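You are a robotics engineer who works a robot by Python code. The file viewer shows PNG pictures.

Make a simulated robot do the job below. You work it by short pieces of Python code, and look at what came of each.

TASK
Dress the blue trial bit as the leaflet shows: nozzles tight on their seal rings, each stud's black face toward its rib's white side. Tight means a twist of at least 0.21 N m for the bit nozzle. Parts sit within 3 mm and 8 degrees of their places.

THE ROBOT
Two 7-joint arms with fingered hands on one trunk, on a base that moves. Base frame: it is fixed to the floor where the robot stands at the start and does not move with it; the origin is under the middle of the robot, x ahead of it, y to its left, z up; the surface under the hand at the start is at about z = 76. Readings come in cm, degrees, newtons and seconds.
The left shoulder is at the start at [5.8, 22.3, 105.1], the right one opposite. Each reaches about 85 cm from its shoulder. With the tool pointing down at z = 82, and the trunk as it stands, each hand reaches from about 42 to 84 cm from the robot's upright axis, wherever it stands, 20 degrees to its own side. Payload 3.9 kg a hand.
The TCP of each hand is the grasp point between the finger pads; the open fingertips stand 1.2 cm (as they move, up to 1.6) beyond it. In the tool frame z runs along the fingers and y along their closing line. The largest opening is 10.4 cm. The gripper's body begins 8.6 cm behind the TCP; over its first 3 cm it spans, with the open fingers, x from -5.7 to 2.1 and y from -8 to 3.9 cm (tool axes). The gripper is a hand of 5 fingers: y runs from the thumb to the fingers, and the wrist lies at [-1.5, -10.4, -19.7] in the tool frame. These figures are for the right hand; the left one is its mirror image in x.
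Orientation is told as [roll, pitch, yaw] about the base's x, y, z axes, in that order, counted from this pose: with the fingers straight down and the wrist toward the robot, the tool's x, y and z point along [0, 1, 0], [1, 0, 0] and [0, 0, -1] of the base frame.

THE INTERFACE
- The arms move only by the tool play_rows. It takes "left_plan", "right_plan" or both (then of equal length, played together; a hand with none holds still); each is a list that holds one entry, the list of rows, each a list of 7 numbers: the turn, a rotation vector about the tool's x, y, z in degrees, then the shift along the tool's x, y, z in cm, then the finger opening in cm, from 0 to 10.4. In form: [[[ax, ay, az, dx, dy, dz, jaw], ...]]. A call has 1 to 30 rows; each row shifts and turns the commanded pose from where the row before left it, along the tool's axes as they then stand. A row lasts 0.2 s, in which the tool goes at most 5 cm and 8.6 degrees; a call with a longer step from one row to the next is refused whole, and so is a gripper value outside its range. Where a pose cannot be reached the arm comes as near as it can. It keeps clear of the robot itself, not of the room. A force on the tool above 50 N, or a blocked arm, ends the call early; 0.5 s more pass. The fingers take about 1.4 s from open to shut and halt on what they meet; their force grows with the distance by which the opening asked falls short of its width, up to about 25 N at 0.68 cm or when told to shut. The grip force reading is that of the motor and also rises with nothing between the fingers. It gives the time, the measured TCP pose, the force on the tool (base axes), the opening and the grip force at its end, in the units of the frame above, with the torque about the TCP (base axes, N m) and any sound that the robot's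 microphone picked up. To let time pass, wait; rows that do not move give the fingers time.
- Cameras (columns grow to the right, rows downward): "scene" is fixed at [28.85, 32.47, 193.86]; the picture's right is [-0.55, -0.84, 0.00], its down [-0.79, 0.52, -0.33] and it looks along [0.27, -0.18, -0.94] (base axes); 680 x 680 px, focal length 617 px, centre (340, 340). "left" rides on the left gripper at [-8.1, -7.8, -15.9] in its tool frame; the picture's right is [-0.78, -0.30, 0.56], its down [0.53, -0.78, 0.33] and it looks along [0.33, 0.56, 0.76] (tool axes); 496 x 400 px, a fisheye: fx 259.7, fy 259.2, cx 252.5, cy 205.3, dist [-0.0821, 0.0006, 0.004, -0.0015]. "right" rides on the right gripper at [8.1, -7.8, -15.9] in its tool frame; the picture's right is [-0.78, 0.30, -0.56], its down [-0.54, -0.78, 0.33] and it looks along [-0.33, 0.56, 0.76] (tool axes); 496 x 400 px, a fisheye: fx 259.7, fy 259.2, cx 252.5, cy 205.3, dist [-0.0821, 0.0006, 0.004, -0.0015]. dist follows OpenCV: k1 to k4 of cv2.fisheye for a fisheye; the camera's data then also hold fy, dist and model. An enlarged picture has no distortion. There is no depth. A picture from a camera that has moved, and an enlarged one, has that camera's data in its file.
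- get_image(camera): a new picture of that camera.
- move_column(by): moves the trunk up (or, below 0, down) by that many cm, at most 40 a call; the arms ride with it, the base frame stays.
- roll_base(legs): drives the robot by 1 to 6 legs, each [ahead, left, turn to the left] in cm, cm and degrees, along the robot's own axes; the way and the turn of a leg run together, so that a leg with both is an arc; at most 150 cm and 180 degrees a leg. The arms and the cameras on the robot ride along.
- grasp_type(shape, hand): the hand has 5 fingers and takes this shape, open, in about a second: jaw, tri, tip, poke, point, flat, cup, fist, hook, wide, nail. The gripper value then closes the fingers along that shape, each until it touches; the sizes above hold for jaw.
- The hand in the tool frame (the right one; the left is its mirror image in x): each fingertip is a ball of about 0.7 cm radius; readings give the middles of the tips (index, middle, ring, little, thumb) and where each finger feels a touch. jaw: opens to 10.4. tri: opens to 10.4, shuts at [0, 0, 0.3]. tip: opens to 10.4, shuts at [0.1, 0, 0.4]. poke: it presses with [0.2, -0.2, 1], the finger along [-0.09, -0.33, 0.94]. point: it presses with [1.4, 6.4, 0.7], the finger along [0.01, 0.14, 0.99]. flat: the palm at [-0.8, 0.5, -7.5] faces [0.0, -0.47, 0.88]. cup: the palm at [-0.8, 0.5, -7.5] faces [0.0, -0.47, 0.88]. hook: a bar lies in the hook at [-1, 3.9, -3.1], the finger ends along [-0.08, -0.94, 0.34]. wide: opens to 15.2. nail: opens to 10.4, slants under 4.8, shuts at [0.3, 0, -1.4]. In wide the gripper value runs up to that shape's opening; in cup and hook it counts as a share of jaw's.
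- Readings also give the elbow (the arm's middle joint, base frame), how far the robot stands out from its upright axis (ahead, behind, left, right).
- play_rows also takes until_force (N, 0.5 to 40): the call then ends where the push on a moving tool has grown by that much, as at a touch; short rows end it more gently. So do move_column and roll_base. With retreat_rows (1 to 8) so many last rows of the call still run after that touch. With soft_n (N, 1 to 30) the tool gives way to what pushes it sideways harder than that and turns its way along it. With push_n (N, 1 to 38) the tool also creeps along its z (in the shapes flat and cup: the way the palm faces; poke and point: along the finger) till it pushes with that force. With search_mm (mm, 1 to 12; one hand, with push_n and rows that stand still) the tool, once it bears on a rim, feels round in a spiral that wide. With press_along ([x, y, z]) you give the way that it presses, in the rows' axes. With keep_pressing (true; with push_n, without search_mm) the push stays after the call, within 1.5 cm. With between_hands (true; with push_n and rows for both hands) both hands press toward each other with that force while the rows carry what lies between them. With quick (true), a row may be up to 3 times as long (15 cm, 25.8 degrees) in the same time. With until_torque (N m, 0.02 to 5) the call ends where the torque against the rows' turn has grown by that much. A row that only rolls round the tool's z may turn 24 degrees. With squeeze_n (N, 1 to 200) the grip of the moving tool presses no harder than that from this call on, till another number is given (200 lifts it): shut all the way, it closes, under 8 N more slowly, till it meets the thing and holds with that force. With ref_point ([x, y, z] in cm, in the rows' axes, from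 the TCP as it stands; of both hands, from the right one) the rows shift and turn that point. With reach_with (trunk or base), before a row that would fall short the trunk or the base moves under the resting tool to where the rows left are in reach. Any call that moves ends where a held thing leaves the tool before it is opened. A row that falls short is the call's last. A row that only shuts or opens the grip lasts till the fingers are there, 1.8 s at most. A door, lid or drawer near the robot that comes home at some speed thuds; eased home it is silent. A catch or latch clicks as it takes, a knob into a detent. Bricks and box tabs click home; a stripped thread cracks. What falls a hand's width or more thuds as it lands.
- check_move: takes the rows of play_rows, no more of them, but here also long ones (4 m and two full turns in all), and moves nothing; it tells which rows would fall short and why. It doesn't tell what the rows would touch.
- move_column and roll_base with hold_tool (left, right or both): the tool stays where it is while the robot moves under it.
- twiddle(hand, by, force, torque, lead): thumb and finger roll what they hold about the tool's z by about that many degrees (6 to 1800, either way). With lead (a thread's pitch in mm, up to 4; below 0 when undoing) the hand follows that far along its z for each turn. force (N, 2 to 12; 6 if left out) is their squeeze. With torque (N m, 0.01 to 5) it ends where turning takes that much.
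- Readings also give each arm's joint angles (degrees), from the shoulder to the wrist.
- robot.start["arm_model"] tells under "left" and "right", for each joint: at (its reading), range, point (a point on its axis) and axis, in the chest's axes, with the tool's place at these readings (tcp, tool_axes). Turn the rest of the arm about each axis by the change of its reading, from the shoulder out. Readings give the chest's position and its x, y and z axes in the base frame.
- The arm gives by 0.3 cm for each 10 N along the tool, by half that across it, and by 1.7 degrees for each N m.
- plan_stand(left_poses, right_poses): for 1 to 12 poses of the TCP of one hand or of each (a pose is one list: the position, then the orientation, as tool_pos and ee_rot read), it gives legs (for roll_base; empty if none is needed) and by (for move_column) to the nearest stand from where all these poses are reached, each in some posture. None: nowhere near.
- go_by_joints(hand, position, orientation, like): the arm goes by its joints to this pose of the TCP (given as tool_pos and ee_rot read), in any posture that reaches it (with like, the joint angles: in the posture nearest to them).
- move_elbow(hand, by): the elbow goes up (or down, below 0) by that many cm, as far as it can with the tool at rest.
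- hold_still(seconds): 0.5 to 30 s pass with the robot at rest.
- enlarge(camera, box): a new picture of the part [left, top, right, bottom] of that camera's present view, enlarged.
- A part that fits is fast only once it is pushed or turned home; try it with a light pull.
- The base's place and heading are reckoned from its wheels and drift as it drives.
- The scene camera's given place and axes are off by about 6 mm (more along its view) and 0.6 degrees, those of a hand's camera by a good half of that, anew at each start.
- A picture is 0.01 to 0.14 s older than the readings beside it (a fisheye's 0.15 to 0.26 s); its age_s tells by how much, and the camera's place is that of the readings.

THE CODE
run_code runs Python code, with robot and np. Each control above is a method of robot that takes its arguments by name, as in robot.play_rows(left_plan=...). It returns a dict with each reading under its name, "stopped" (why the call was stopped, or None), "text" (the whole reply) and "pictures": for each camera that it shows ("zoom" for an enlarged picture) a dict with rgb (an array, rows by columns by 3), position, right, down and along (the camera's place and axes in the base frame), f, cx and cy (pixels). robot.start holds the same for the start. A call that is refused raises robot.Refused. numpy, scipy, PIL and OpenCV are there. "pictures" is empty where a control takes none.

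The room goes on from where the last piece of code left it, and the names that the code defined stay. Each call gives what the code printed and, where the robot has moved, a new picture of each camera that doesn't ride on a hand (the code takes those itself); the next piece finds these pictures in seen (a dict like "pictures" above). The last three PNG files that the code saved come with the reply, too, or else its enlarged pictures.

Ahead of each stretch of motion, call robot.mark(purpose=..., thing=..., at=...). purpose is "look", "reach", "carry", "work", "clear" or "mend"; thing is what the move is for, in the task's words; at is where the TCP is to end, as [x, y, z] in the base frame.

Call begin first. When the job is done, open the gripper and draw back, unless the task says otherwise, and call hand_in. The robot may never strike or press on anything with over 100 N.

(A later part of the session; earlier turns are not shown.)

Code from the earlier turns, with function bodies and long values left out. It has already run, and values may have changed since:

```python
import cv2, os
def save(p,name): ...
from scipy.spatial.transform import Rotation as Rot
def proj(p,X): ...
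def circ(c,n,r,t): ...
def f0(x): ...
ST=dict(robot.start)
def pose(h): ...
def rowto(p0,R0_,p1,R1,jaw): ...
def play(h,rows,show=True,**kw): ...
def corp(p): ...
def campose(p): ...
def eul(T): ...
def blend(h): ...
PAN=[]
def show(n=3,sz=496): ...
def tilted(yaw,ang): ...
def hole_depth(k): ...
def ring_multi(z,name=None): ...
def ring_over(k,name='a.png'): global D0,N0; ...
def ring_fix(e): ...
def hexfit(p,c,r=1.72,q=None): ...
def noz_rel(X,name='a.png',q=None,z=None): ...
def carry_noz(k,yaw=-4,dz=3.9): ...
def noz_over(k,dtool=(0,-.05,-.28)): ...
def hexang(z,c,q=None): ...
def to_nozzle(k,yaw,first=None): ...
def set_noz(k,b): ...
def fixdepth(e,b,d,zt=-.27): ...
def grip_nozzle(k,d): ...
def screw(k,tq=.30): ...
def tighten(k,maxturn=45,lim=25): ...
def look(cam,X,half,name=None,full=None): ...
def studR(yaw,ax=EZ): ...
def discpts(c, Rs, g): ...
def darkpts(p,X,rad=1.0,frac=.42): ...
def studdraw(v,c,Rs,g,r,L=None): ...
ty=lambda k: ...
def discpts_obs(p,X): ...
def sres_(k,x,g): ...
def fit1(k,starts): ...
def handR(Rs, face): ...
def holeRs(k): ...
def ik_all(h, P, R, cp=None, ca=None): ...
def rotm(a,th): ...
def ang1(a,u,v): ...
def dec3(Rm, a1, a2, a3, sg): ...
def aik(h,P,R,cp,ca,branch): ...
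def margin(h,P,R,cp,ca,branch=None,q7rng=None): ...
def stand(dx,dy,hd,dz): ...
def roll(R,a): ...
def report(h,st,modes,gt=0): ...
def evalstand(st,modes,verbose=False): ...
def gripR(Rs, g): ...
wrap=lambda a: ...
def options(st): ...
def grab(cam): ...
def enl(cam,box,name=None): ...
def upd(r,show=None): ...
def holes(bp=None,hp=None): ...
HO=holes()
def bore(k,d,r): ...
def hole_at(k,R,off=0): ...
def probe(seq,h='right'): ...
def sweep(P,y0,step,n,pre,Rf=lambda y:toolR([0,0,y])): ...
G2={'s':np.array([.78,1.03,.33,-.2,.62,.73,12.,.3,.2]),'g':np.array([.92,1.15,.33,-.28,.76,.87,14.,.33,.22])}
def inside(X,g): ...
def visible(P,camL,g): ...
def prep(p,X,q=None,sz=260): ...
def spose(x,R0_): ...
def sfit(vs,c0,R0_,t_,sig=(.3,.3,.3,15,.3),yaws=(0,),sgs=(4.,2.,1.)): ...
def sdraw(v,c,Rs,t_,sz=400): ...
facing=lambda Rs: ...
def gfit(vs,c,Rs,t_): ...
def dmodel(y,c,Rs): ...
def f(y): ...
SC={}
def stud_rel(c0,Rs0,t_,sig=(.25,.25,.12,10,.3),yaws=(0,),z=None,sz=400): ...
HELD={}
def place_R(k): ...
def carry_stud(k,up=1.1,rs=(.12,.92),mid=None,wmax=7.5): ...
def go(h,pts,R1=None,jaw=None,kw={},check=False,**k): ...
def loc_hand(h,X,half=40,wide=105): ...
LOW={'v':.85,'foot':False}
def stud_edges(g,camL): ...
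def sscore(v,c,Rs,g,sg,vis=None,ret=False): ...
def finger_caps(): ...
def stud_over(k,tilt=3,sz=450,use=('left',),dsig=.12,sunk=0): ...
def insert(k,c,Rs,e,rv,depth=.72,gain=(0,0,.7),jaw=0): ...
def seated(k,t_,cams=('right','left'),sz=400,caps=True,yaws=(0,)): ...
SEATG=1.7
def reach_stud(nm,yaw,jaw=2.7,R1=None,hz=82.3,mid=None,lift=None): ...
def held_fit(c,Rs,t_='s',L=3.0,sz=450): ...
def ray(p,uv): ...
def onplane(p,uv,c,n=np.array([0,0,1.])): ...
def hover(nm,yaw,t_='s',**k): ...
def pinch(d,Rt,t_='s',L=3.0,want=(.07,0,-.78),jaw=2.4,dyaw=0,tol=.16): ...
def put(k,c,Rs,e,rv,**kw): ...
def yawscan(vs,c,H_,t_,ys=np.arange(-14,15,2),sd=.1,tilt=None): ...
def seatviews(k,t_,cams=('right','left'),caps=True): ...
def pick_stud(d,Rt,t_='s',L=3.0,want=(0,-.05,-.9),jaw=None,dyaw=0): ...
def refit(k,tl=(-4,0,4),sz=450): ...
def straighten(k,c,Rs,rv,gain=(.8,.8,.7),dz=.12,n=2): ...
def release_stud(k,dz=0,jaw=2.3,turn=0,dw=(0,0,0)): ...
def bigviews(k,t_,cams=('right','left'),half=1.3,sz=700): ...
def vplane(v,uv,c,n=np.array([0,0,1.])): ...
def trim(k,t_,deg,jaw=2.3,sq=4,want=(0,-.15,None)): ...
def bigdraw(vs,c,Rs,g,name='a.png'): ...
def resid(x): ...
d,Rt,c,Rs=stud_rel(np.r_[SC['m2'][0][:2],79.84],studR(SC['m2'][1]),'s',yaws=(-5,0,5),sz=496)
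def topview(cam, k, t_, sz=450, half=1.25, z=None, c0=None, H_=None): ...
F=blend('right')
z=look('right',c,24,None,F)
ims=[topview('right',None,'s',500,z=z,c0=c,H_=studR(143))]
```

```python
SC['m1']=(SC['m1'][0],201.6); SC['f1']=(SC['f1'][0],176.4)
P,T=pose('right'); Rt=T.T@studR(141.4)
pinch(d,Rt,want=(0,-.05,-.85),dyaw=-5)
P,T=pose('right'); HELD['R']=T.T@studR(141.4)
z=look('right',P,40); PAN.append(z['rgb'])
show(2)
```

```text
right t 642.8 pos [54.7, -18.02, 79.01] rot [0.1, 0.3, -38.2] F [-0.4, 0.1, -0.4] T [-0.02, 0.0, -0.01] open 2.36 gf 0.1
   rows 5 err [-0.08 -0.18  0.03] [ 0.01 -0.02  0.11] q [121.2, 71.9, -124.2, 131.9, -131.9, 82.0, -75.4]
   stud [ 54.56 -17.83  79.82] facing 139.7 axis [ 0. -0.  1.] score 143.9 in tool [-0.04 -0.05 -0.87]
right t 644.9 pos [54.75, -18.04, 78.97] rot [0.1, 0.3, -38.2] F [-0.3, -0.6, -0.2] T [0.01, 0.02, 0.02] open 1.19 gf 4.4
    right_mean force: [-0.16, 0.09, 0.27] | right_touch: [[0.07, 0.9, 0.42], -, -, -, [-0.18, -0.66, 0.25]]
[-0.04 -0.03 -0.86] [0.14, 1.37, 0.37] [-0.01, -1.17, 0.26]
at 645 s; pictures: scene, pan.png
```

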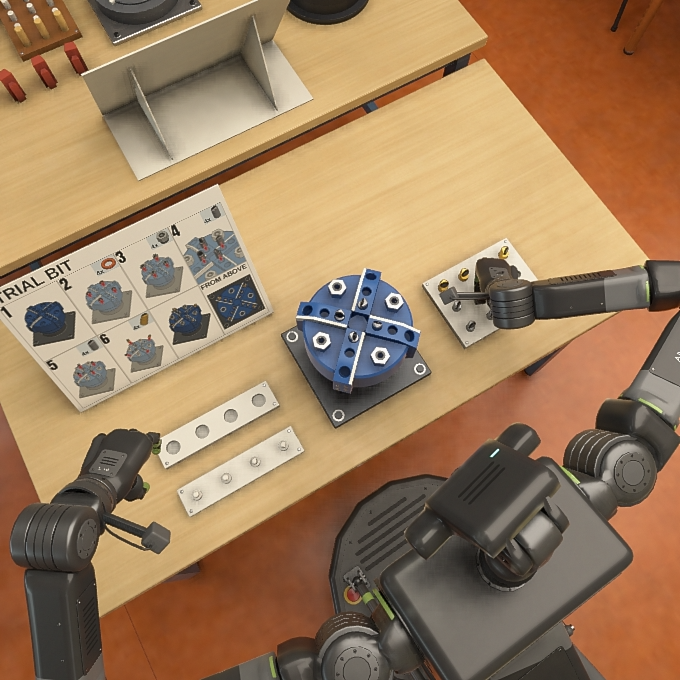

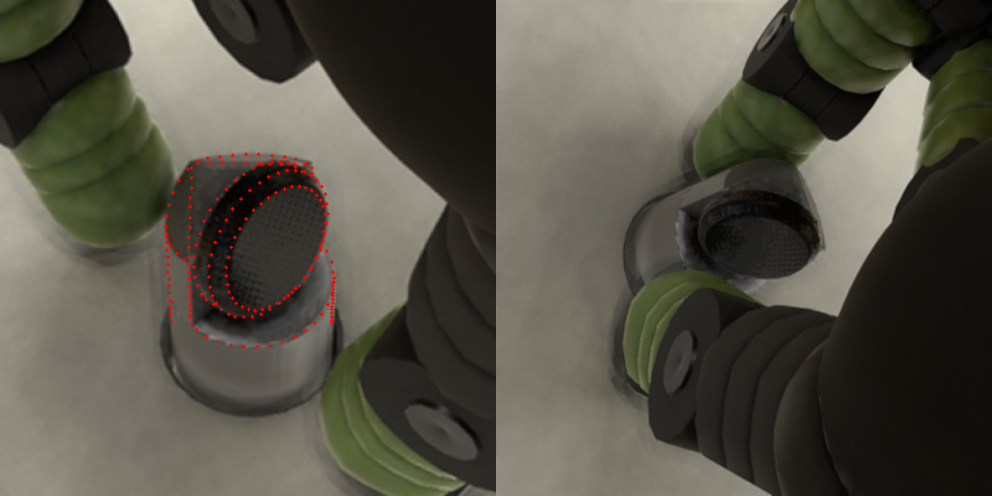

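```python
def measure(k,tl=(-3,3),use=('left',),sz=450):
    P,T=campose(grab('right')); c0=P+T@HELD['d']; z=loc_hand('right',c0-(T@HELD['R'])[:,2]*1.4,46); P,T=pose('right')
    c0=P+T@HELD['d']; R0_=T@HELD['R']; X=c0-R0_[:,2]*1.4; t_=HELD['t']; vs=[prep(z,X)]; H_=holeRs(k)
    out=(c0-HO[k][0])@H_[:,2]-G2[t_][1]; full=HELD['L']-G2[t_][1]; LOW.update(v=min(full,out-.05),foot=out>full)
    if 'left' in use: vs.append(prep(loc_hand('left',X,12),X))
    if 'scene' in use: vs.append(prep(look('scene',X,14),X))
    for v in vs: v['caps']=finger_caps()
    res=[sfit(vs,c0,R0_,t_,sig=(.12,.12,.12,6,3))]
    for a in tl:
        for b in tl:
            R1=R0_@Rot.from_rotvec(np.radians([a,b,0])).as_matrix(); res.append(sfit(vs,c0-R0_[:,2]*1.2+R1[:,2]*1.2,R1,t_,sig=(.12,.12,.12,6,3),sgs=(2.,1.)))
    S=[sum(sscore(v,c,Rs,G2[t_],1.) for v in vs) for c,Rs,_ in res]; c,Rs,_=res[int(np.argmax(S))]
    e=H_.T@(c-Rs[:,2]*HELD['L']-HO[k][0]); rv=np.degrees(Rot.from_matrix(H_.T@Rs).as_rotvec())
    print('   TCP',P,eul(T),'stud in tool',T.T@(c-P),'scores',np.round(S),'\n   foot in hole axes',e,'top',H_.T@(c-HO[k][0]),'rot',rv)
    for v in vs:
        sdraw(v,c,Rs,t_,sz); s_=sz/260
        for u in proj(v,circ(*HO[k],np.linspace(0,2*np.pi,30)))*s_: cv2.circle(PAN[-1],(int(u[0]),int(u[1])),1,(0,255,0),-1)
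    Hh=Rs@Rot.from_euler('z',-rv[2],degrees=True).as_matrix()
    PAN.append(topview('right',None,t_,500,z=z,c0=c,H_=Hh)); stud_over.last=(vs,c,Rs); show(len(vs)+1,500); return c,Rs,e,rv
def put(k,c,Rs,e,rv,use=('left',),**kw):
    P,T=pose('right'); HELD.update(d=T.T@(c-P),R=T.T@Rs)
    depth=HELD['L']+HELD['d'][2]-1.42
    insert(k,c,Rs,e,rv,depth=depth,**kw); print('depth asked',depth)
    return measure(k,use=use)
print(eul(place_R('N2')))
carry_stud('N2',up=.8)
c,Rs,e,rv=measure('N2')
```

```text
[   0.1     0.3  -138.37]
right t 650.9 pos [62.39, 4.99, 97.9] rot [0.2, 0.2, -138.5] F [-0.2, 0.8, -1.3] T [0.0, 0.04, 0.03] open 0.87 gf 5.1
    right_touch: [[-0.02, 0.91, 0.46], -, -, -, [0.02, -0.7, 0.41]]
   rows 24 err [0.05 0.07 0.  ] [-0.14  0.01 -0.13] q [137.0, -0.9, -137.8, 59.5, -36.1, 114.2, -4.9]
   loc [-0.03  0.05  0.06  0.02  0.06  0.07] n [33, 6] 147 res 0.44
   TCP [62.18  5.04 97.77] [   0.19    0.26 -138.47] stud in tool [ 0.   -0.01 -0.89] scores [301. 298. 302. 299. 297.] 
   foot in hole axes [-0.03  0.03  0.7 ] top [0.09 0.07 3.7 ] rot [-0.74  2.17 -2.38]
at 651 s; pictures: scene, pan.png
```

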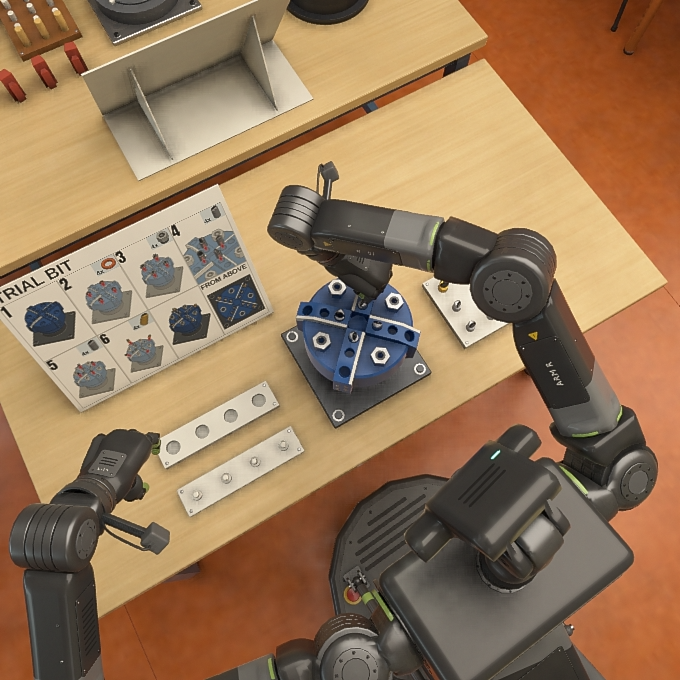

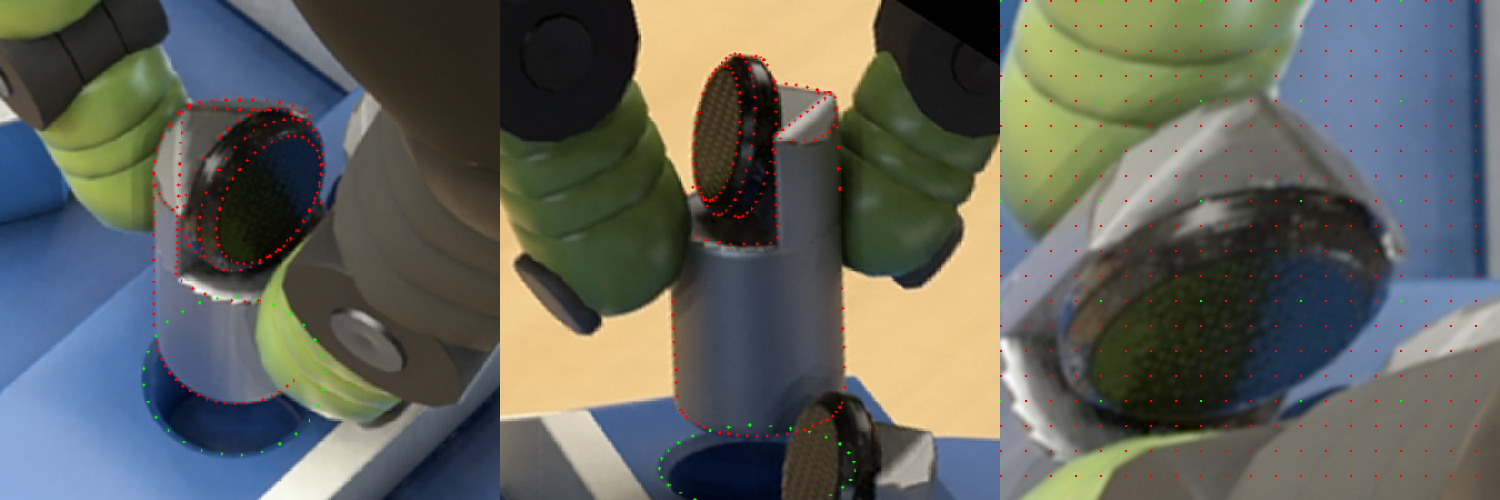

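```python
c,Rs,e,rv=put('N2',c,Rs,e,rv,gain=(.4,.5,.6))
```

```text
right t 652.8 pos [62.42, 4.95, 96.44] rot [-0.1, 1.3, -137.1] F [1.1, 0.0, -0.2] T [-0.01, -0.01, -0.02] open 0.94 gf 4.8
    right_touch: [[0.03, 0.95, 0.42], -, -, -, [0.0, -0.69, 0.36]]
depth asked 0.6939726860757798
   loc [-0.14 -0.02 -0.01  0.07  0.05  0.  ] n [28, 5] 125 res 0.37
   TCP [62.11  5.02 96.41] [  -0.09    1.29 -137.  ] stud in tool [-0.11  0.01 -0.92] scores [259. 259. 260. 256. 209.] 
   foot in hole axes [-0.03 -0.03 -0.62] top [-0.02  0.2   2.38] rot [-4.35  0.27  2.21]
at 653 s; pictures: scene, pan.png
```

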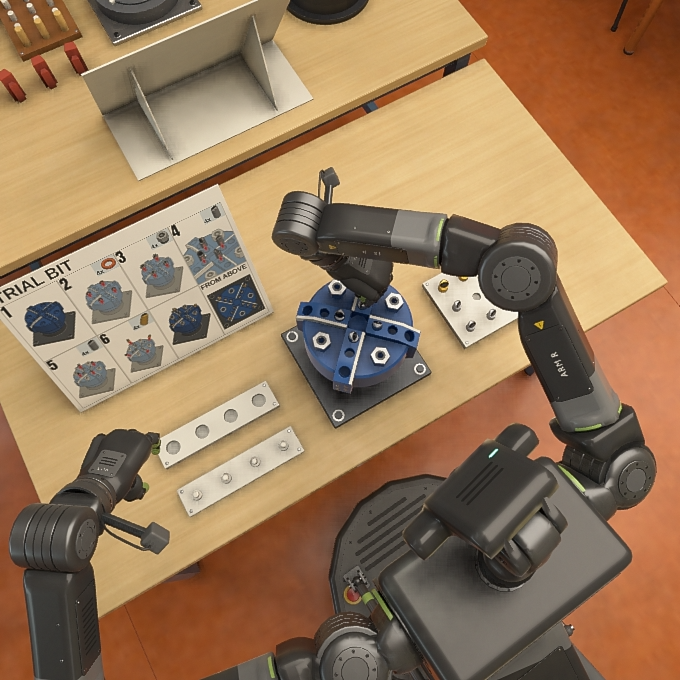

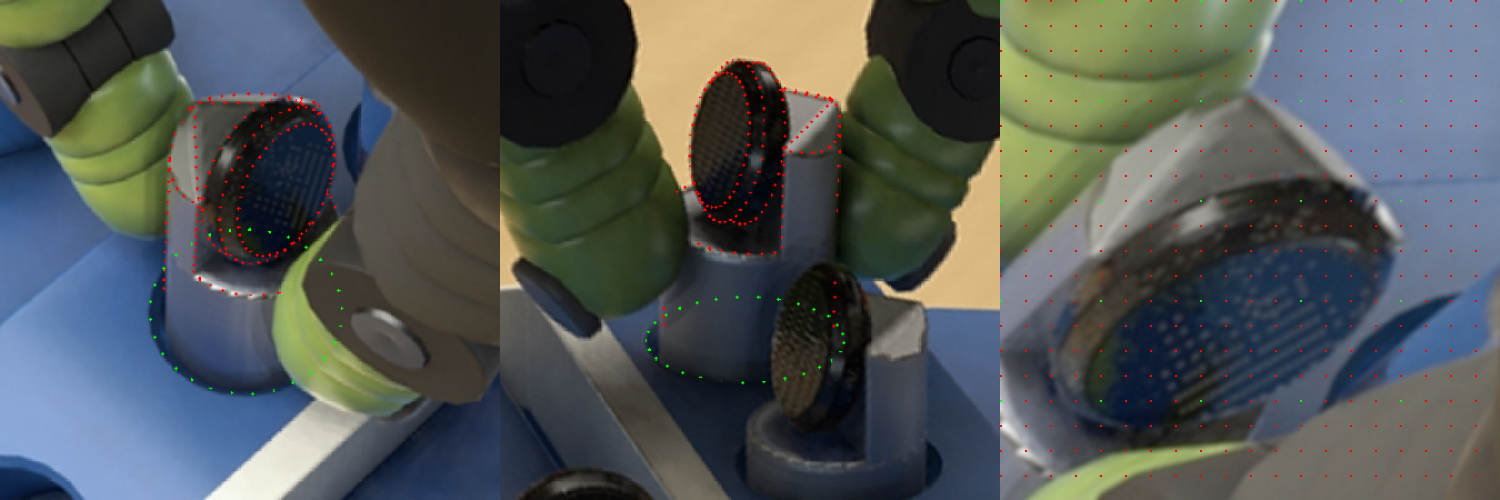

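```python
def after(k,t_,cams=('right','left')):
    e,rv=seated(k,t_,cams=cams,sz=500); H_=holeRs(k)
    PAN.append(topview(cams[0],k,t_,500)); show(len(cams)+1,500)
release_stud('N2',.05,turn=-3,dw=holeRs('N2')@[0,-.1,0])
after('N2','s')
```

```text
right t 654.6 pos [62.48, 4.97, 96.46] rot [-0.1, 1.2, -139.8] F [-0.3, 0.4, -0.6] T [0.03, 0.01, 0.0] open 2.17 gf 0.1
    right_mean force: [0.15, 0.19, -0.18]
   loc [-0.04 -0.03 -0.05  0.11  0.04  0.09] n [23, 4] 83 res 0.35
    N2 top in hole axes [-0.01 -0.02  1.47] rot [-0.5  -0.37  0.53] [143, 119]
   loc [-0.01 -0.02  0.04  0.09  0.01  0.07] n [23, 3] 78 res 0.33
at 655 s; pictures: scene, pan.png
```

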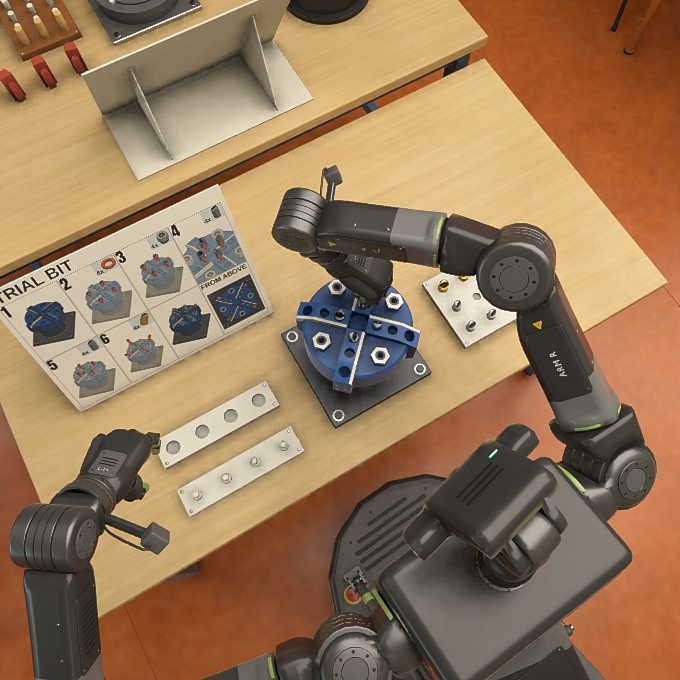

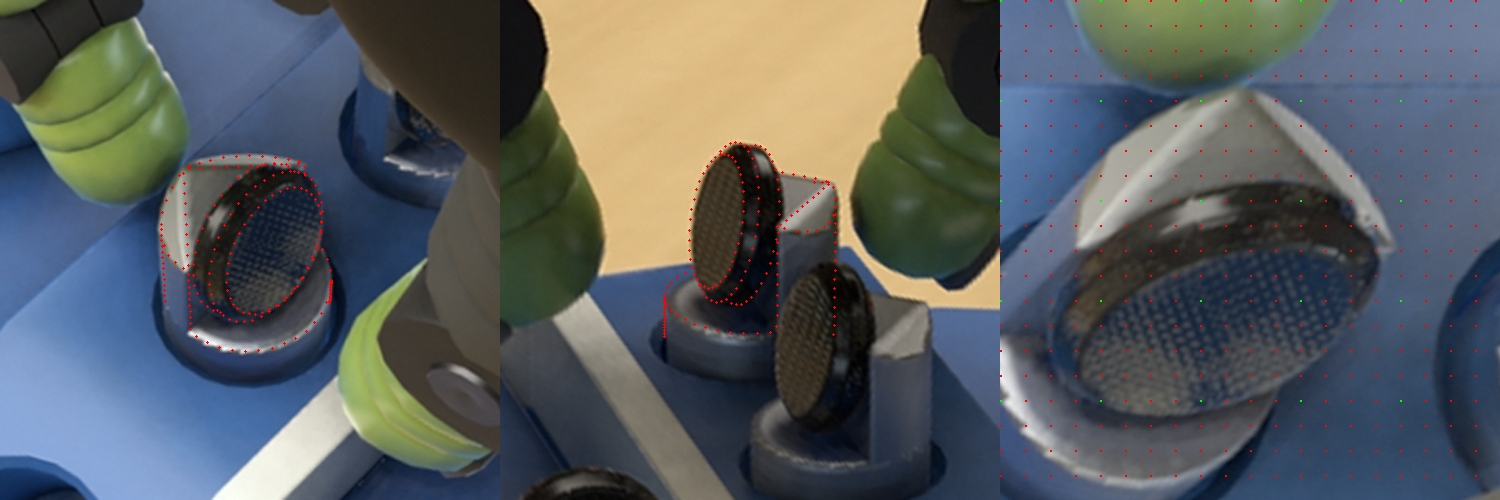

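```python
def hover(nm,yaw,t_='s',**k):
    reach_stud(nm,yaw,**k); LOW.update(v=.85,foot=False)
    c0=np.r_[SC[nm][0][:2],79.84 if t_=='s' else 79.94]
    F=blend('right'); z=look('right',c0-[0,0,.5],40,None,F)
    o=stud_rel(c0,studR(SC[nm][1]),t_,z=z,yaws=(-4,4),sz=500)
    PAN.append(topview('right',None,t_,500,z=z,c0=o[2],H_=studR(SC[nm][1]))); return o
d,Rt,c,Rs=hover('f1',-4,jaw=2.6)
PAN.append(topview('scene','N2','s',500))
show(3,500)
```

```text
right t 661.1 pos [50.06, -12.76, 83.13] rot [0.3, 0.1, -4.4] F [0.0, 0.1, -0.6] T [0.01, -0.04, -0.01] open 2.34 gf 0.0
right t 662.8 pos [50.2, -12.63, 82.26] rot [0.3, 0.1, -4.4] F [-0.2, 0.1, 0.4] T [0.0, 0.01, -0.01] open 2.34 gf 0.0
   rows 33 err [ 0.06  0.13 -0.04] [ 0.31  0.08 -0.4 ] q [130.8, 83.3, -127.0, 143.6, -128.6, 68.8, -107.3]
   stud [ 49.95 -12.65  79.82] facing 173.8 axis [-0.  0.  1.] score 148.0 in tool [ 0.04 -0.12  2.32]
at 663 s; pictures: scene, pan.png
```

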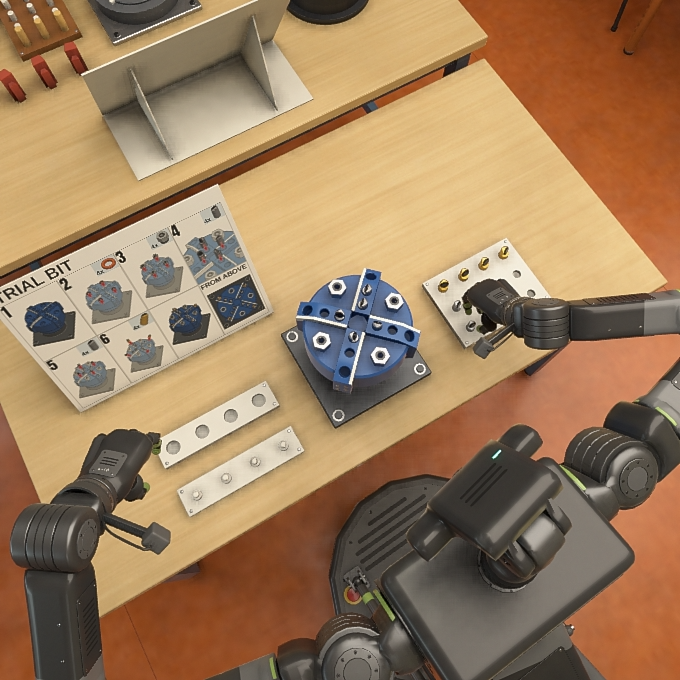

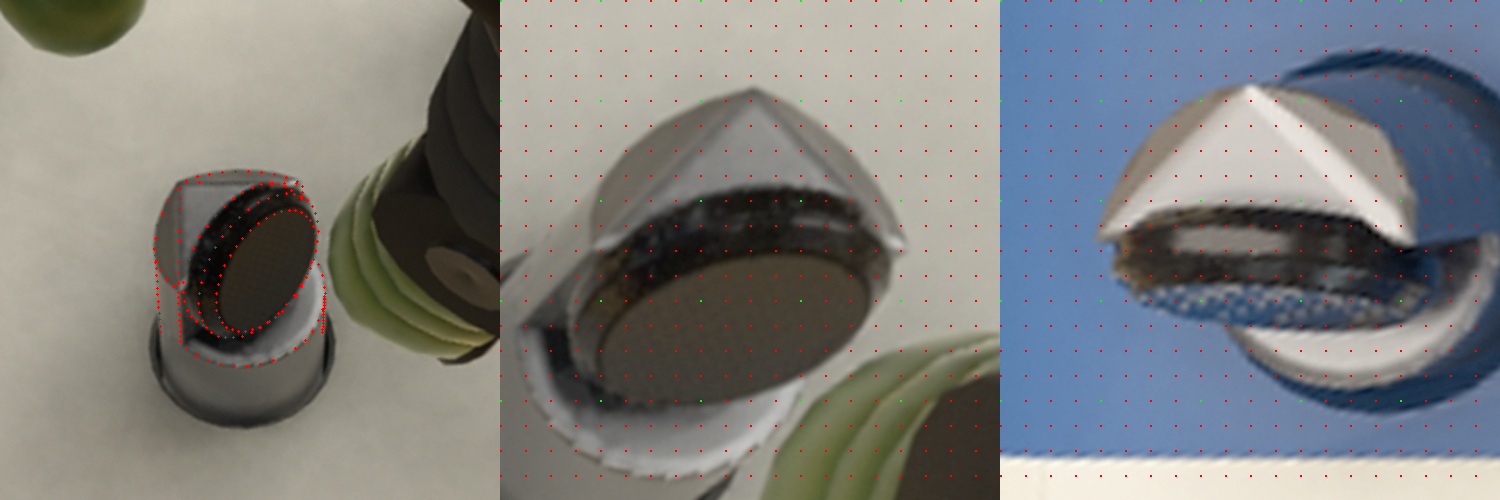

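```python
def take(d,face,t_='s',L=3.0,want=(0,-.05,-.85),**k):
    P,T=pose('right'); pinch(d,T.T@studR(face),t_=t_,L=L,want=want,**k); P,T=pose('right'); HELD['R']=T.T@studR(face)
    tc=ST['right_touch']; ok=tc[0] is not None and tc[4] is not None and abs(tc[0][1]-tc[4][1]-2*G2[t_][0])<.3
    print('hold ok',ok,tc); PAN.clear(); return ok
if take(d,175.9):
    print(eul(place_R('W2')))
    carry_stud('W2',up=.8)
    c,Rs,e,rv=measure('W2')
```

```text
right t 664.6 pos [50.01, -12.67, 79.03] rot [0.3, 0.1, -4.4] F [0.4, -0.1, 0.5] T [0.02, 0.01, 0.0] open 2.34 gf 0.1
   rows 5 err [-0.14 -0.08 -0.  ] [ 0.07  0.01 -0.03] q [125.9, 82.4, -129.2, 143.2, -135.9, 66.0, -103.6]
   stud [ 49.75 -12.66  79.79] facing 176.0 axis [ 0. -0.  1.] score 146.1 in tool [-0.01 -0.14 -0.8 ]
right t 665.9 pos [50.01, -12.67, 79.05] rot [0.3, 0.1, -4.4] F [-0.7, 0.6, 1.0] T [0.0, -0.01, 0.02] open 0.89 gf 5.7
    right_mean force: [-0.09, 0.0, 0.24] | right_touch: [[0.07, 0.83, 0.39], -, -, -, [-0.08, -0.84, 0.38]]
[-0.01 -0.03 -0.82] [0.18, 1.33, 0.38] [0.08, -1.34, 0.31]
hold ok True [[0.07, 0.83, 0.39], None, None, None, [-0.08, -0.84, 0.38]]
[  0.3    0.1  -49.07]
right t 671.2 pos [62.87, 13.27, 97.94] rot [0.4, 0.2, -49.1] F [-0.7, 0.3, -0.2] T [-0.03, 0.03, 0.04] open 0.94 gf 5.0
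    right_touch: [[0.02, 0.72, 0.5], -, -, -, [0.09, -0.61, 0.43]]
   rows 21 err [-0.19 -0.    0.01] [ 0.14 -0.01 -0.03] q [135.8, 7.4, -107.7, 89.4, -85.7, 99.9, -57.4]
   loc [ 0.03  0.09  0.03 -0.01  0.04  0.15] n [26, 6] 132 res 0.45
   TCP [62.9  13.38 97.84] [  0.48   0.16 -49.1 ] stud in tool [-0.2  -0.13 -0.51] scores [141. 115. 125. 120. 117.] 
   foot in hole axes [ 0.01 -0.04  0.4 ] top [0.21 0.07 3.39] rot [-2.01  3.91  6.73]
at 671 s; pictures: scene, pan.png
```

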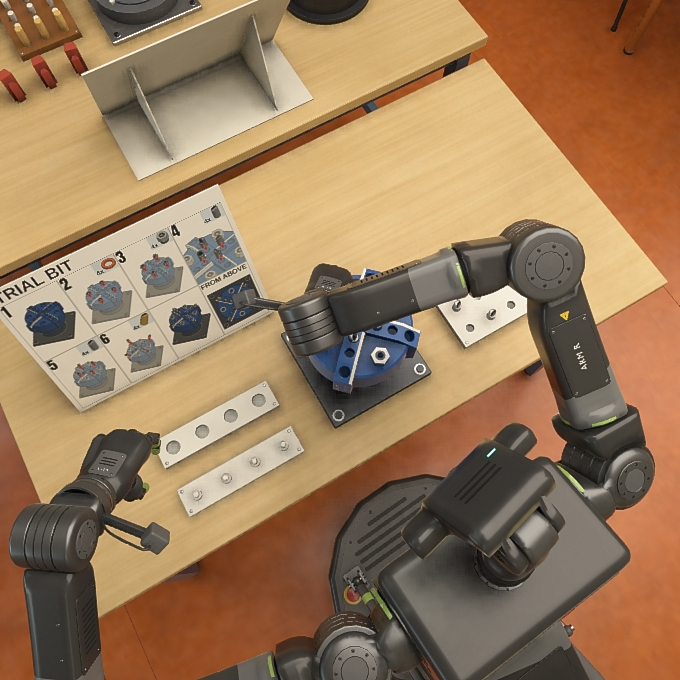

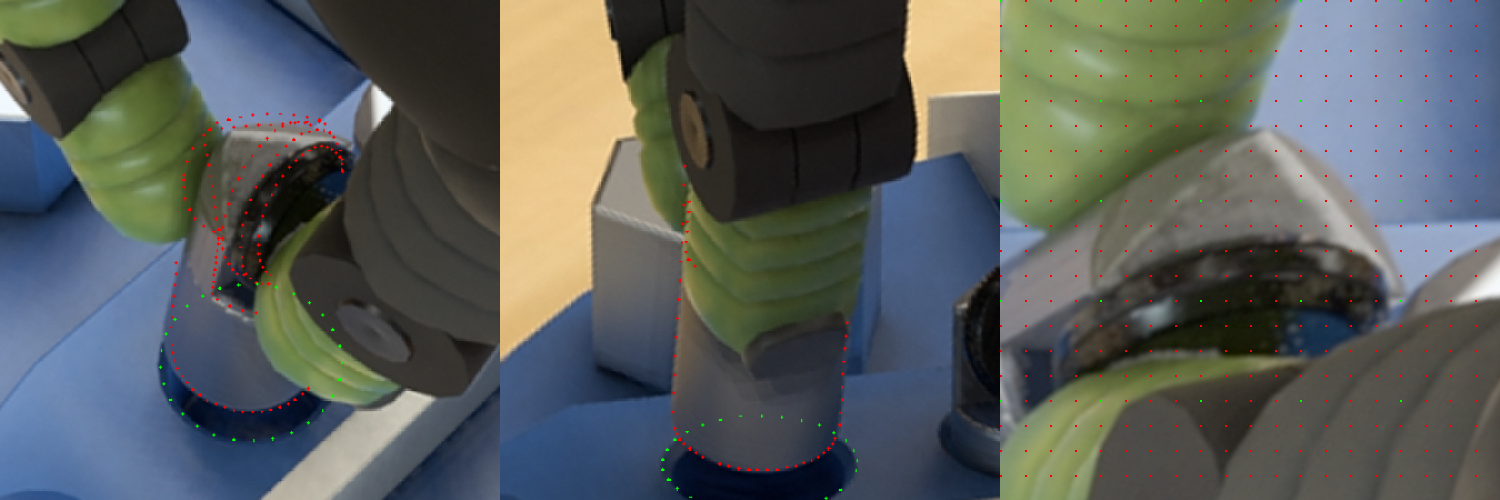

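```python
def widefit(k,tx,ty,dzs=(0,),sz=500):
    vs,c,Rs=stud_over.last; H_=holeRs(k); t_=HELD['t']; foot=c-Rs[:,2]*HELD['L']; res=[]
    for a in tx:
        for b in ty:
            for dz in dzs:
                R0_=H_@Rot.from_rotvec(np.radians([a,b,0])).as_matrix(); c0=foot+R0_[:,2]*(HELD['L']+dz)
                c_,R_,_=sfit(vs,c0,R0_,t_,sig=(.15,.15,.15,8,4),sgs=(2.,1.)); res.append((sum(sscore(v,c_,R_,G2[t_],1.) for v in vs),c_,R_))
    res.sort(key=lambda o:-o[0])
    for sc,c,Rs in res[:4][::-1]:
        e=H_.T@(c-Rs[:,2]*HELD['L']-HO[k][0]); rv=np.degrees(Rot.from_matrix(H_.T@Rs).as_rotvec()); print('   top',H_.T@(c-HO[k][0]),'foot',e,'rot',rv,round(sc))
    for v in vs:
        sdraw(v,c,Rs,t_,sz)
        for u in proj(v,circ(*HO[k],np.linspace(0,2*np.pi,30)))*sz/260: cv2.circle(PAN[-1],(int(u[0]),int(u[1])),1,(0,255,0),-1)
    show(len(vs),sz); return c,Rs,e,rv
c,Rs,e,rv=widefit('W2',(-7,-3),(6,10,14),(0,-.15),sz=650)
```

```text
top [0.38 0.14 3.32] foot [-0.1  -0.05  0.36] rot [-3.72  9.07 -1.79] 166
   top [0.41 0.07 3.32] foot [-0.1  -0.05  0.37] rot [-2.47  9.74 -2.87] 175
   top [0.42 0.06 3.33] foot [-0.09 -0.04  0.38] rot [-2.3   9.63 -2.83] 176
   top [0.39 0.07 3.34] foot [-0.08 -0.05  0.38] rot [-2.17  9.03  1.22] 176
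at 671 s; pictures: pan.png
```

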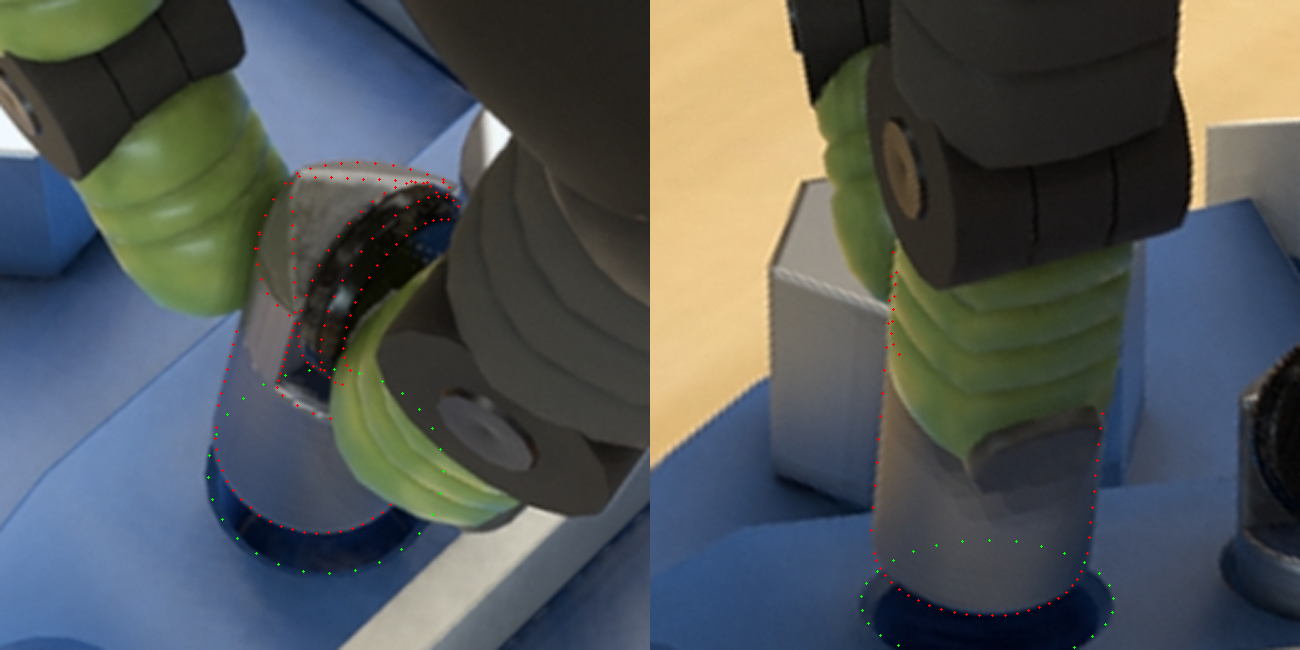

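```python
def insert(k,c,Rs,e,rv,depth=.72,gain=(0,0,.7),jaw=0,dry=False):
    P,T=pose('right'); H_=holeRs(k); w=H_@np.radians(-rv*np.array(gain))
    foot=c-Rs[:,2]*HELD['L']; rows=[]; p,R=P,T; na=max(1,int(np.ceil(np.degrees(np.linalg.norm(w))/3.5))); n1=max(na+1,int(np.ceil((e[2]-.3)/.45))); h1=min(.3,e[2]-.03)
    hs=list(np.linspace(e[2],h1,n1+1)[1:])+list(np.linspace(h1,-depth,6)[1:]); ps=[]
    for i,hh in enumerate(hs):
        u=min(1,(i+1)/(n1-1)); dRu=Rot.from_rotvec(w*u).as_matrix()
        ft=HO[k][0]+H_@np.array([e[0]*(1-u),e[1]*(1-u),hh]); pn=ft+dRu@(P-foot); Rn=dRu@T
        rows.append([float(x) for x in rowto(p,R,pn,Rn,jaw)]); p,R=pn,Rn; ps.append((pn,Rn))
    o=probe(ps)
    if o is not None: print('short',o); raise Exception('reach')
    robot.mark(purpose='carry',thing='stud',at=list(p))
    return play('right',rows,until_force=4)
def put(k,c,Rs,e,rv,use=('left',),depth=None,**kw):
    P,T=pose('right'); HELD.update(d=T.T@(c-P),R=T.T@Rs)
    if depth is None: depth=HELD['L']+HELD['d'][2]-1.42
    insert(k,c,Rs,e,rv,depth=depth,**kw); print('depth asked',depth)
    return measure(k,use=use)
rv[2]=-1
c,Rs,e,rv=put('W2',c,Rs,e,rv,gain=(.9,.95,.5),depth=.85)
```

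```text
right t 673.5 pos [63.25, 13.21, 96.86] rot [-1.6, 8.3, -48.5] F [-0.8, 0.1, -0.8] T [0.02, -0.03, 0.01] open 0.94 gf 5.0
    right_touch: [[0.0, 0.75, 0.5], -, -, -, [0.03, -0.57, 0.47]]
depth asked 0.85
   loc [-0.    0.06 -0.08  0.03  0.06  0.07] n [27, 6] 126 res 0.39
   TCP [63.14 13.13 96.68] [ -1.5    8.48 -48.5 ] stud in tool [-0.13 -0.41 -0.55] scores [119. 112. 111. 107. 115.] 
   foot in hole axes [ 0.11 -0.01 -0.67] top [ 0.05 -0.02  2.33] rot [ 0.21 -1.12 -1.26]
at 674 s; pictures: scene, pan.png
```

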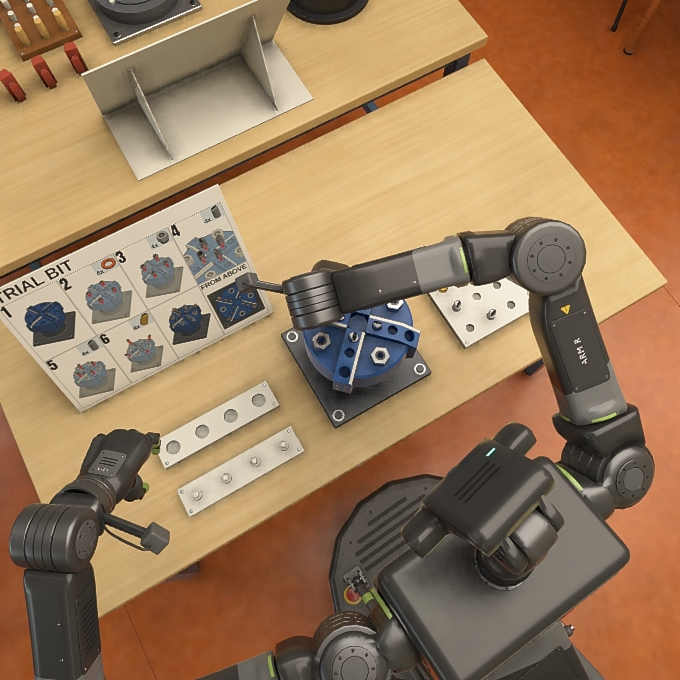

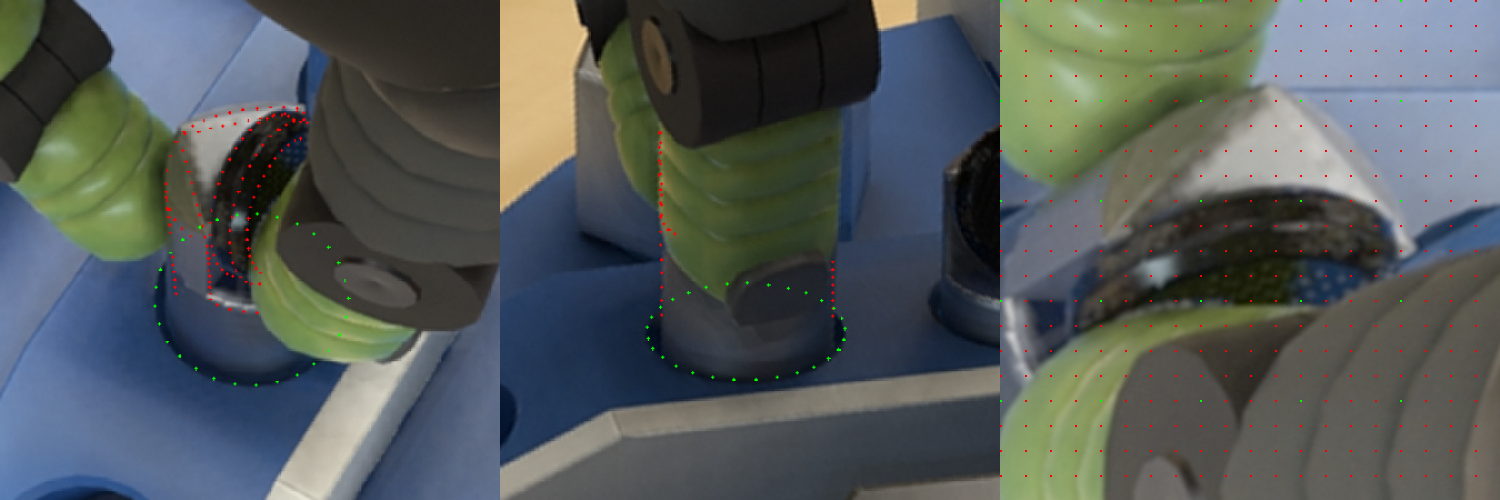

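```python
release_stud('W2',.2,turn=1.2,jaw=2.0)
print(ST['right_touch'])
after('W2','s')
```

```text
right t 675.2 pos [63.26, 13.08, 96.57] rot [-1.7, 8.4, -47.6] F [-0.2, 0.0, -0.2] T [0.0, 0.02, 0.03] open 2.21 gf 0.0
    right_mean force: [0.07, -0.14, -0.29]
[[0.0, 0.75, 0.5], None, None, None, [0.03, -0.57, 0.47]]
   loc [ 0.03  0.01  0.02  0.15  0.01 -0.01] n [25, 4] 117 res 0.39
    W2 top in hole axes [-0.01 -0.04  1.44] rot [-0.39 -0.35 -6.61] [119, 56]
   loc [0.03 0.   0.02 0.14 0.02 0.  ] n [25, 2] 101 res 0.35
at 675 s; pictures: scene, pan.png
```

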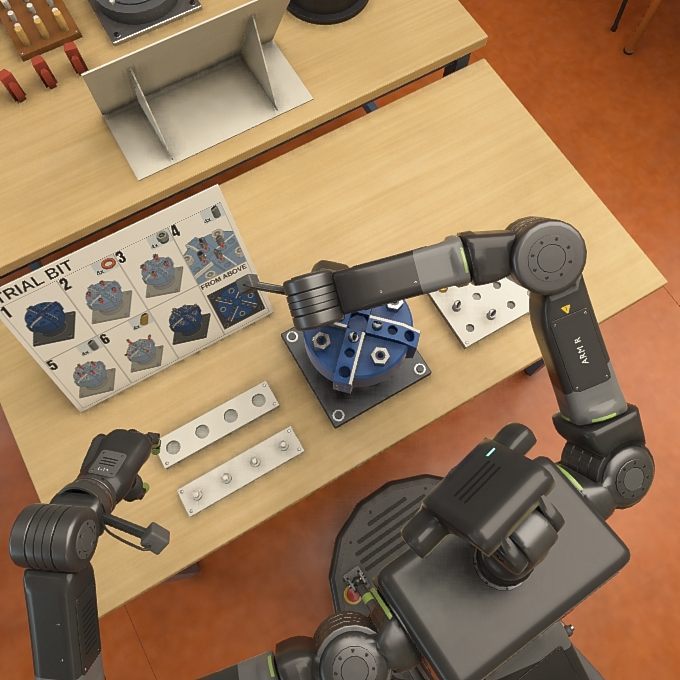

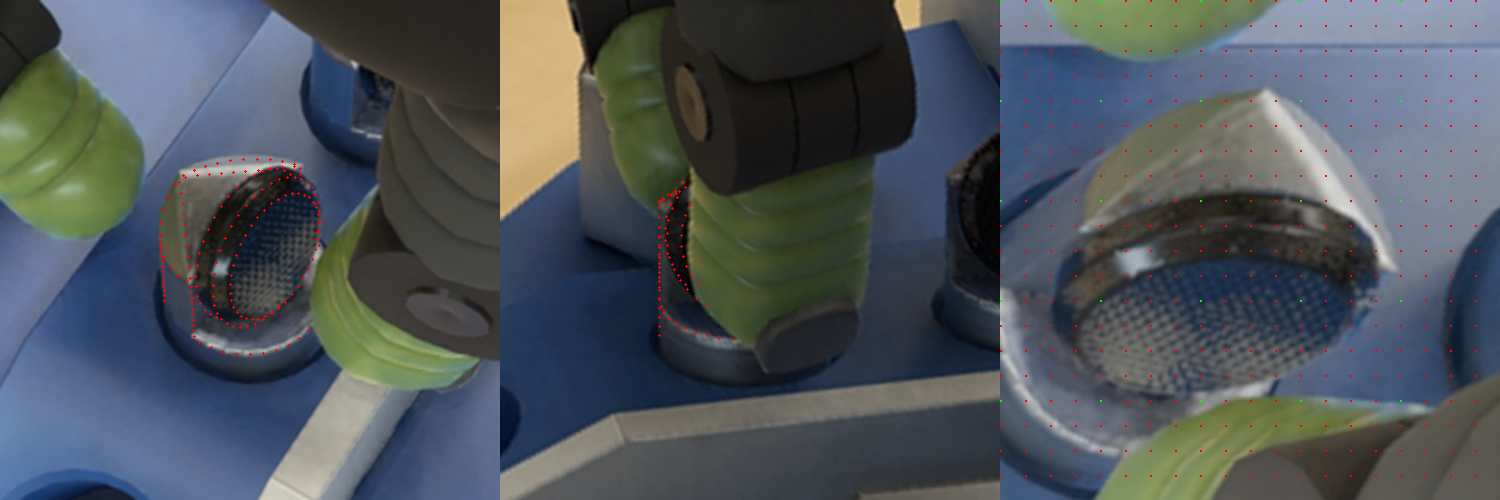

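```python
def trim(k,t_,deg,jaw=2.0,sq=4,want=(.03,-.2)):
    H_=holeRs(k); c0=HO[k][0]+H_[:,2]*{'s':1.47,'g':SEATG}[t_]; loc_hand('right',c0,40); P,T=pose('right'); d=T.T@(c0-H_[:,2]*.35-P)
    robot.mark(purpose='mend',thing='stud',at=list(P))
    sh=[float(d[0]-want[0]),float(d[1]-want[1]),0]; print('d',d,'shift',sh)
    play('right',([[0,0,0]+sh+[jaw-.4]] if np.hypot(*sh[:2])>.08 else [])+[[0,0,0,0,0,0,0]],squeeze_n=sq)
    twist(k,t_,deg,np.array([want[0],want[1],d[2]]))
def twist(k,t_,deg,piv):
    H_=holeRs(k); P,T=pose('right'); m=P+T@piv; n=int(np.ceil(abs(deg)/4)); rows=[]; p,R=P,T
    for i in range(1,n+1):
        dR=Rot.from_rotvec(H_[:,2]*np.radians(deg*i/n)).as_matrix(); rows.append([float(x) for x in rowto(p,R,m+dR@(P-m),dR@T,0)]); p,R=m+dR@(P-m),dR@T
    play('right',rows+[[0]*7]); PAN.append(topview('right',k,t_,500)); show(1,500)
trim('W2','s',7.5)
```

```text
loc [-0.    0.02  0.01  0.15  0.02 -0.01] n [25, 4] 101 res 0.31
d [-0.06 -0.22  0.41] shift [-0.08587855911960729, -0.02086827548782863, 0]
right t 676.9 pos [63.02, 13.06, 96.58] rot [-1.7, 8.4, -47.6] F [0.0, -0.3, 1.4] T [-0.02, -0.01, 0.01] open 0.66 gf 4.2
    right_touch: [[0.03, 0.62, 0.5], -, -, -, [0.09, -0.41, 0.42]]
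right t 678.0 pos [63.1, 13.27, 96.6] rot [-1.4, 8.3, -39.8] F [-0.4, 0.5, 1.7] T [0.0, 0.01, -0.04] open 0.55 gf 4.0
    right_touch: [[0.13, 0.71, 0.54], -, -, -, [-0.14, -0.34, 0.42]]
   loc [-0.08  0.18 -0.01  0.   -0.08  0.07] n [42, 3] 134 res 0.4
at 678 s; pictures: scene, pan.png
```

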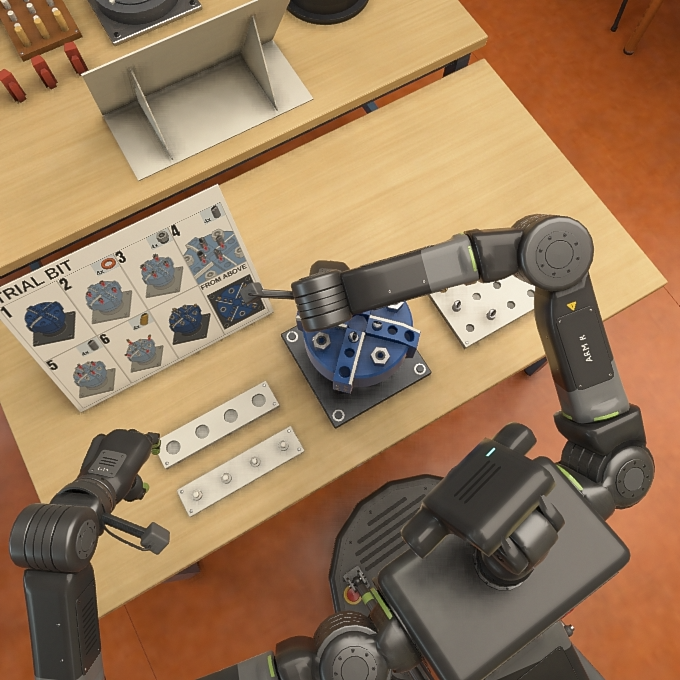

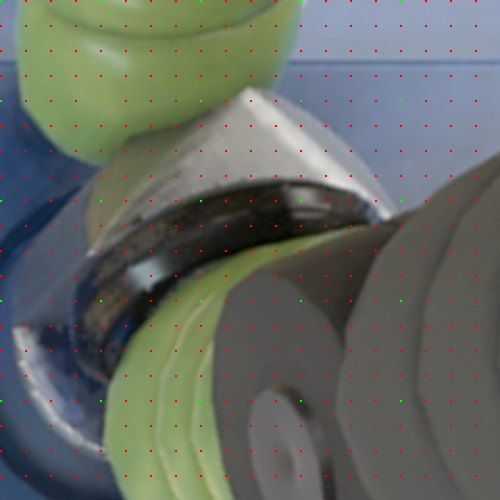

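```python
robot.mark(purpose='clear',thing='stud',at=list(pose('right')[0]))
play('right',[[0,0,0,0,0,0,j] for j in (.8,1.4,2.0)])
after('W2','s',cams=('right',))
```

```text
right t 679.9 pos [63.08, 13.28, 96.6] rot [-1.4, 8.3, -39.8] F [-0.6, 0.5, 0.1] T [-0.02, -0.02, 0.01] open 2.03 gf 0.0
    right_mean force: [0.21, -0.3, 0.04]
   loc [-0.03  0.17 -0.04 -0.05 -0.06  0.05] n [38, 4] 134 res 0.4
    W2 top in hole axes [ 0.07 -0.02  1.47] rot [-0.21 -0.64  4.18] [120]
   loc [-0.05  0.2  -0.05 -0.03 -0.05  0.04] n [38, 0] 115 res 0.39
at 680 s; pictures: scene, pan.png
```

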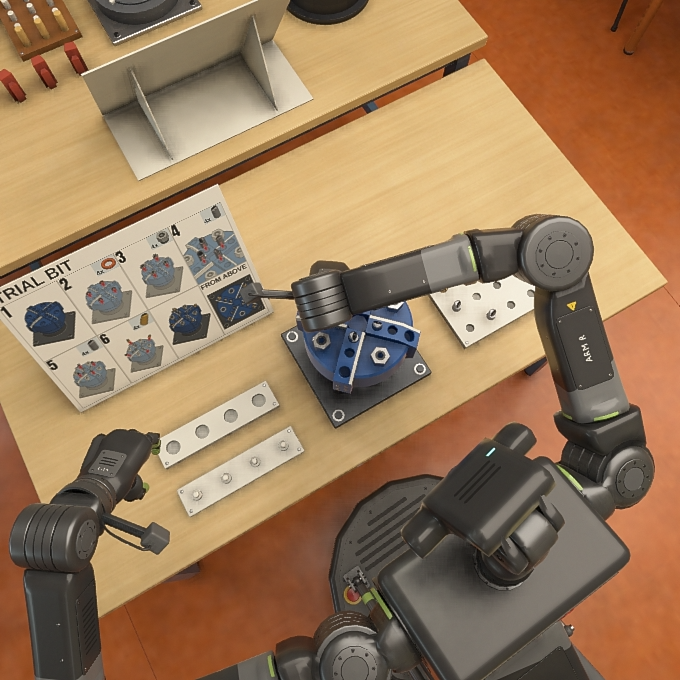

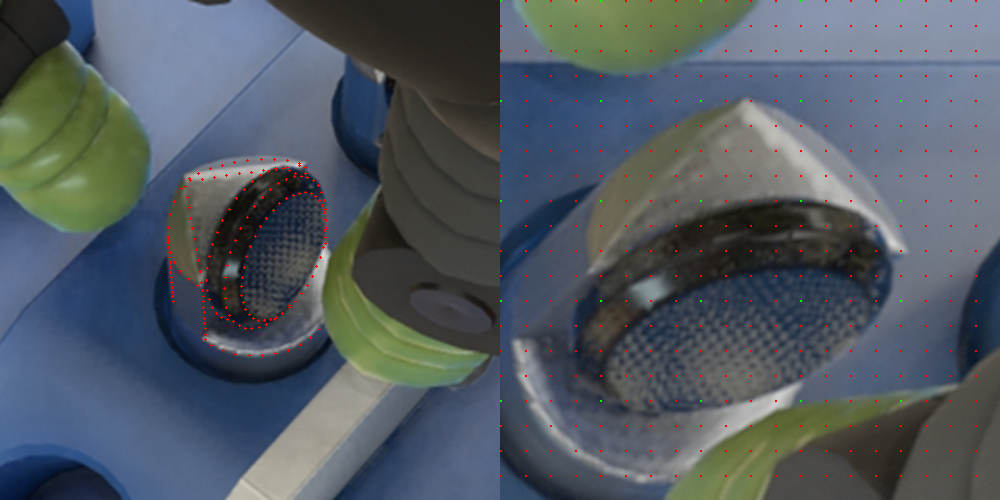

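```python
d,Rt,c,Rs=hover('f2',-172,jaw=2.6,lift=np.array([0,0,1.]))
PAN.append(topview('scene','W2','s',500))
show(3,500)
```

```text
right t 687.0 pos [49.7, -17.68, 82.93] rot [0.1, -0.6, -171.8] F [0.1, -0.1, 0.0] T [0.02, -0.01, -0.03] open 2.46 gf 0.1
right t 687.9 pos [49.63, -17.72, 82.45] rot [0.1, -0.6, -171.8] F [-0.3, 0.5, 0.6] T [-0.03, 0.02, -0.01] open 2.46 gf 0.1
   rows 32 err [-0.17  0.03  0.15] [-0.18  0.58  0.2 ] q [130.6, 52.4, -133.6, 101.0, -56.8, 101.3, 29.1]
   stud [ 49.62 -17.81  79.9 ] facing 183.9 axis [-0.  0.  1.] score 100.4 in tool [-0.03 -0.19  2.49]
at 688 s; pictures: scene, pan.png
```

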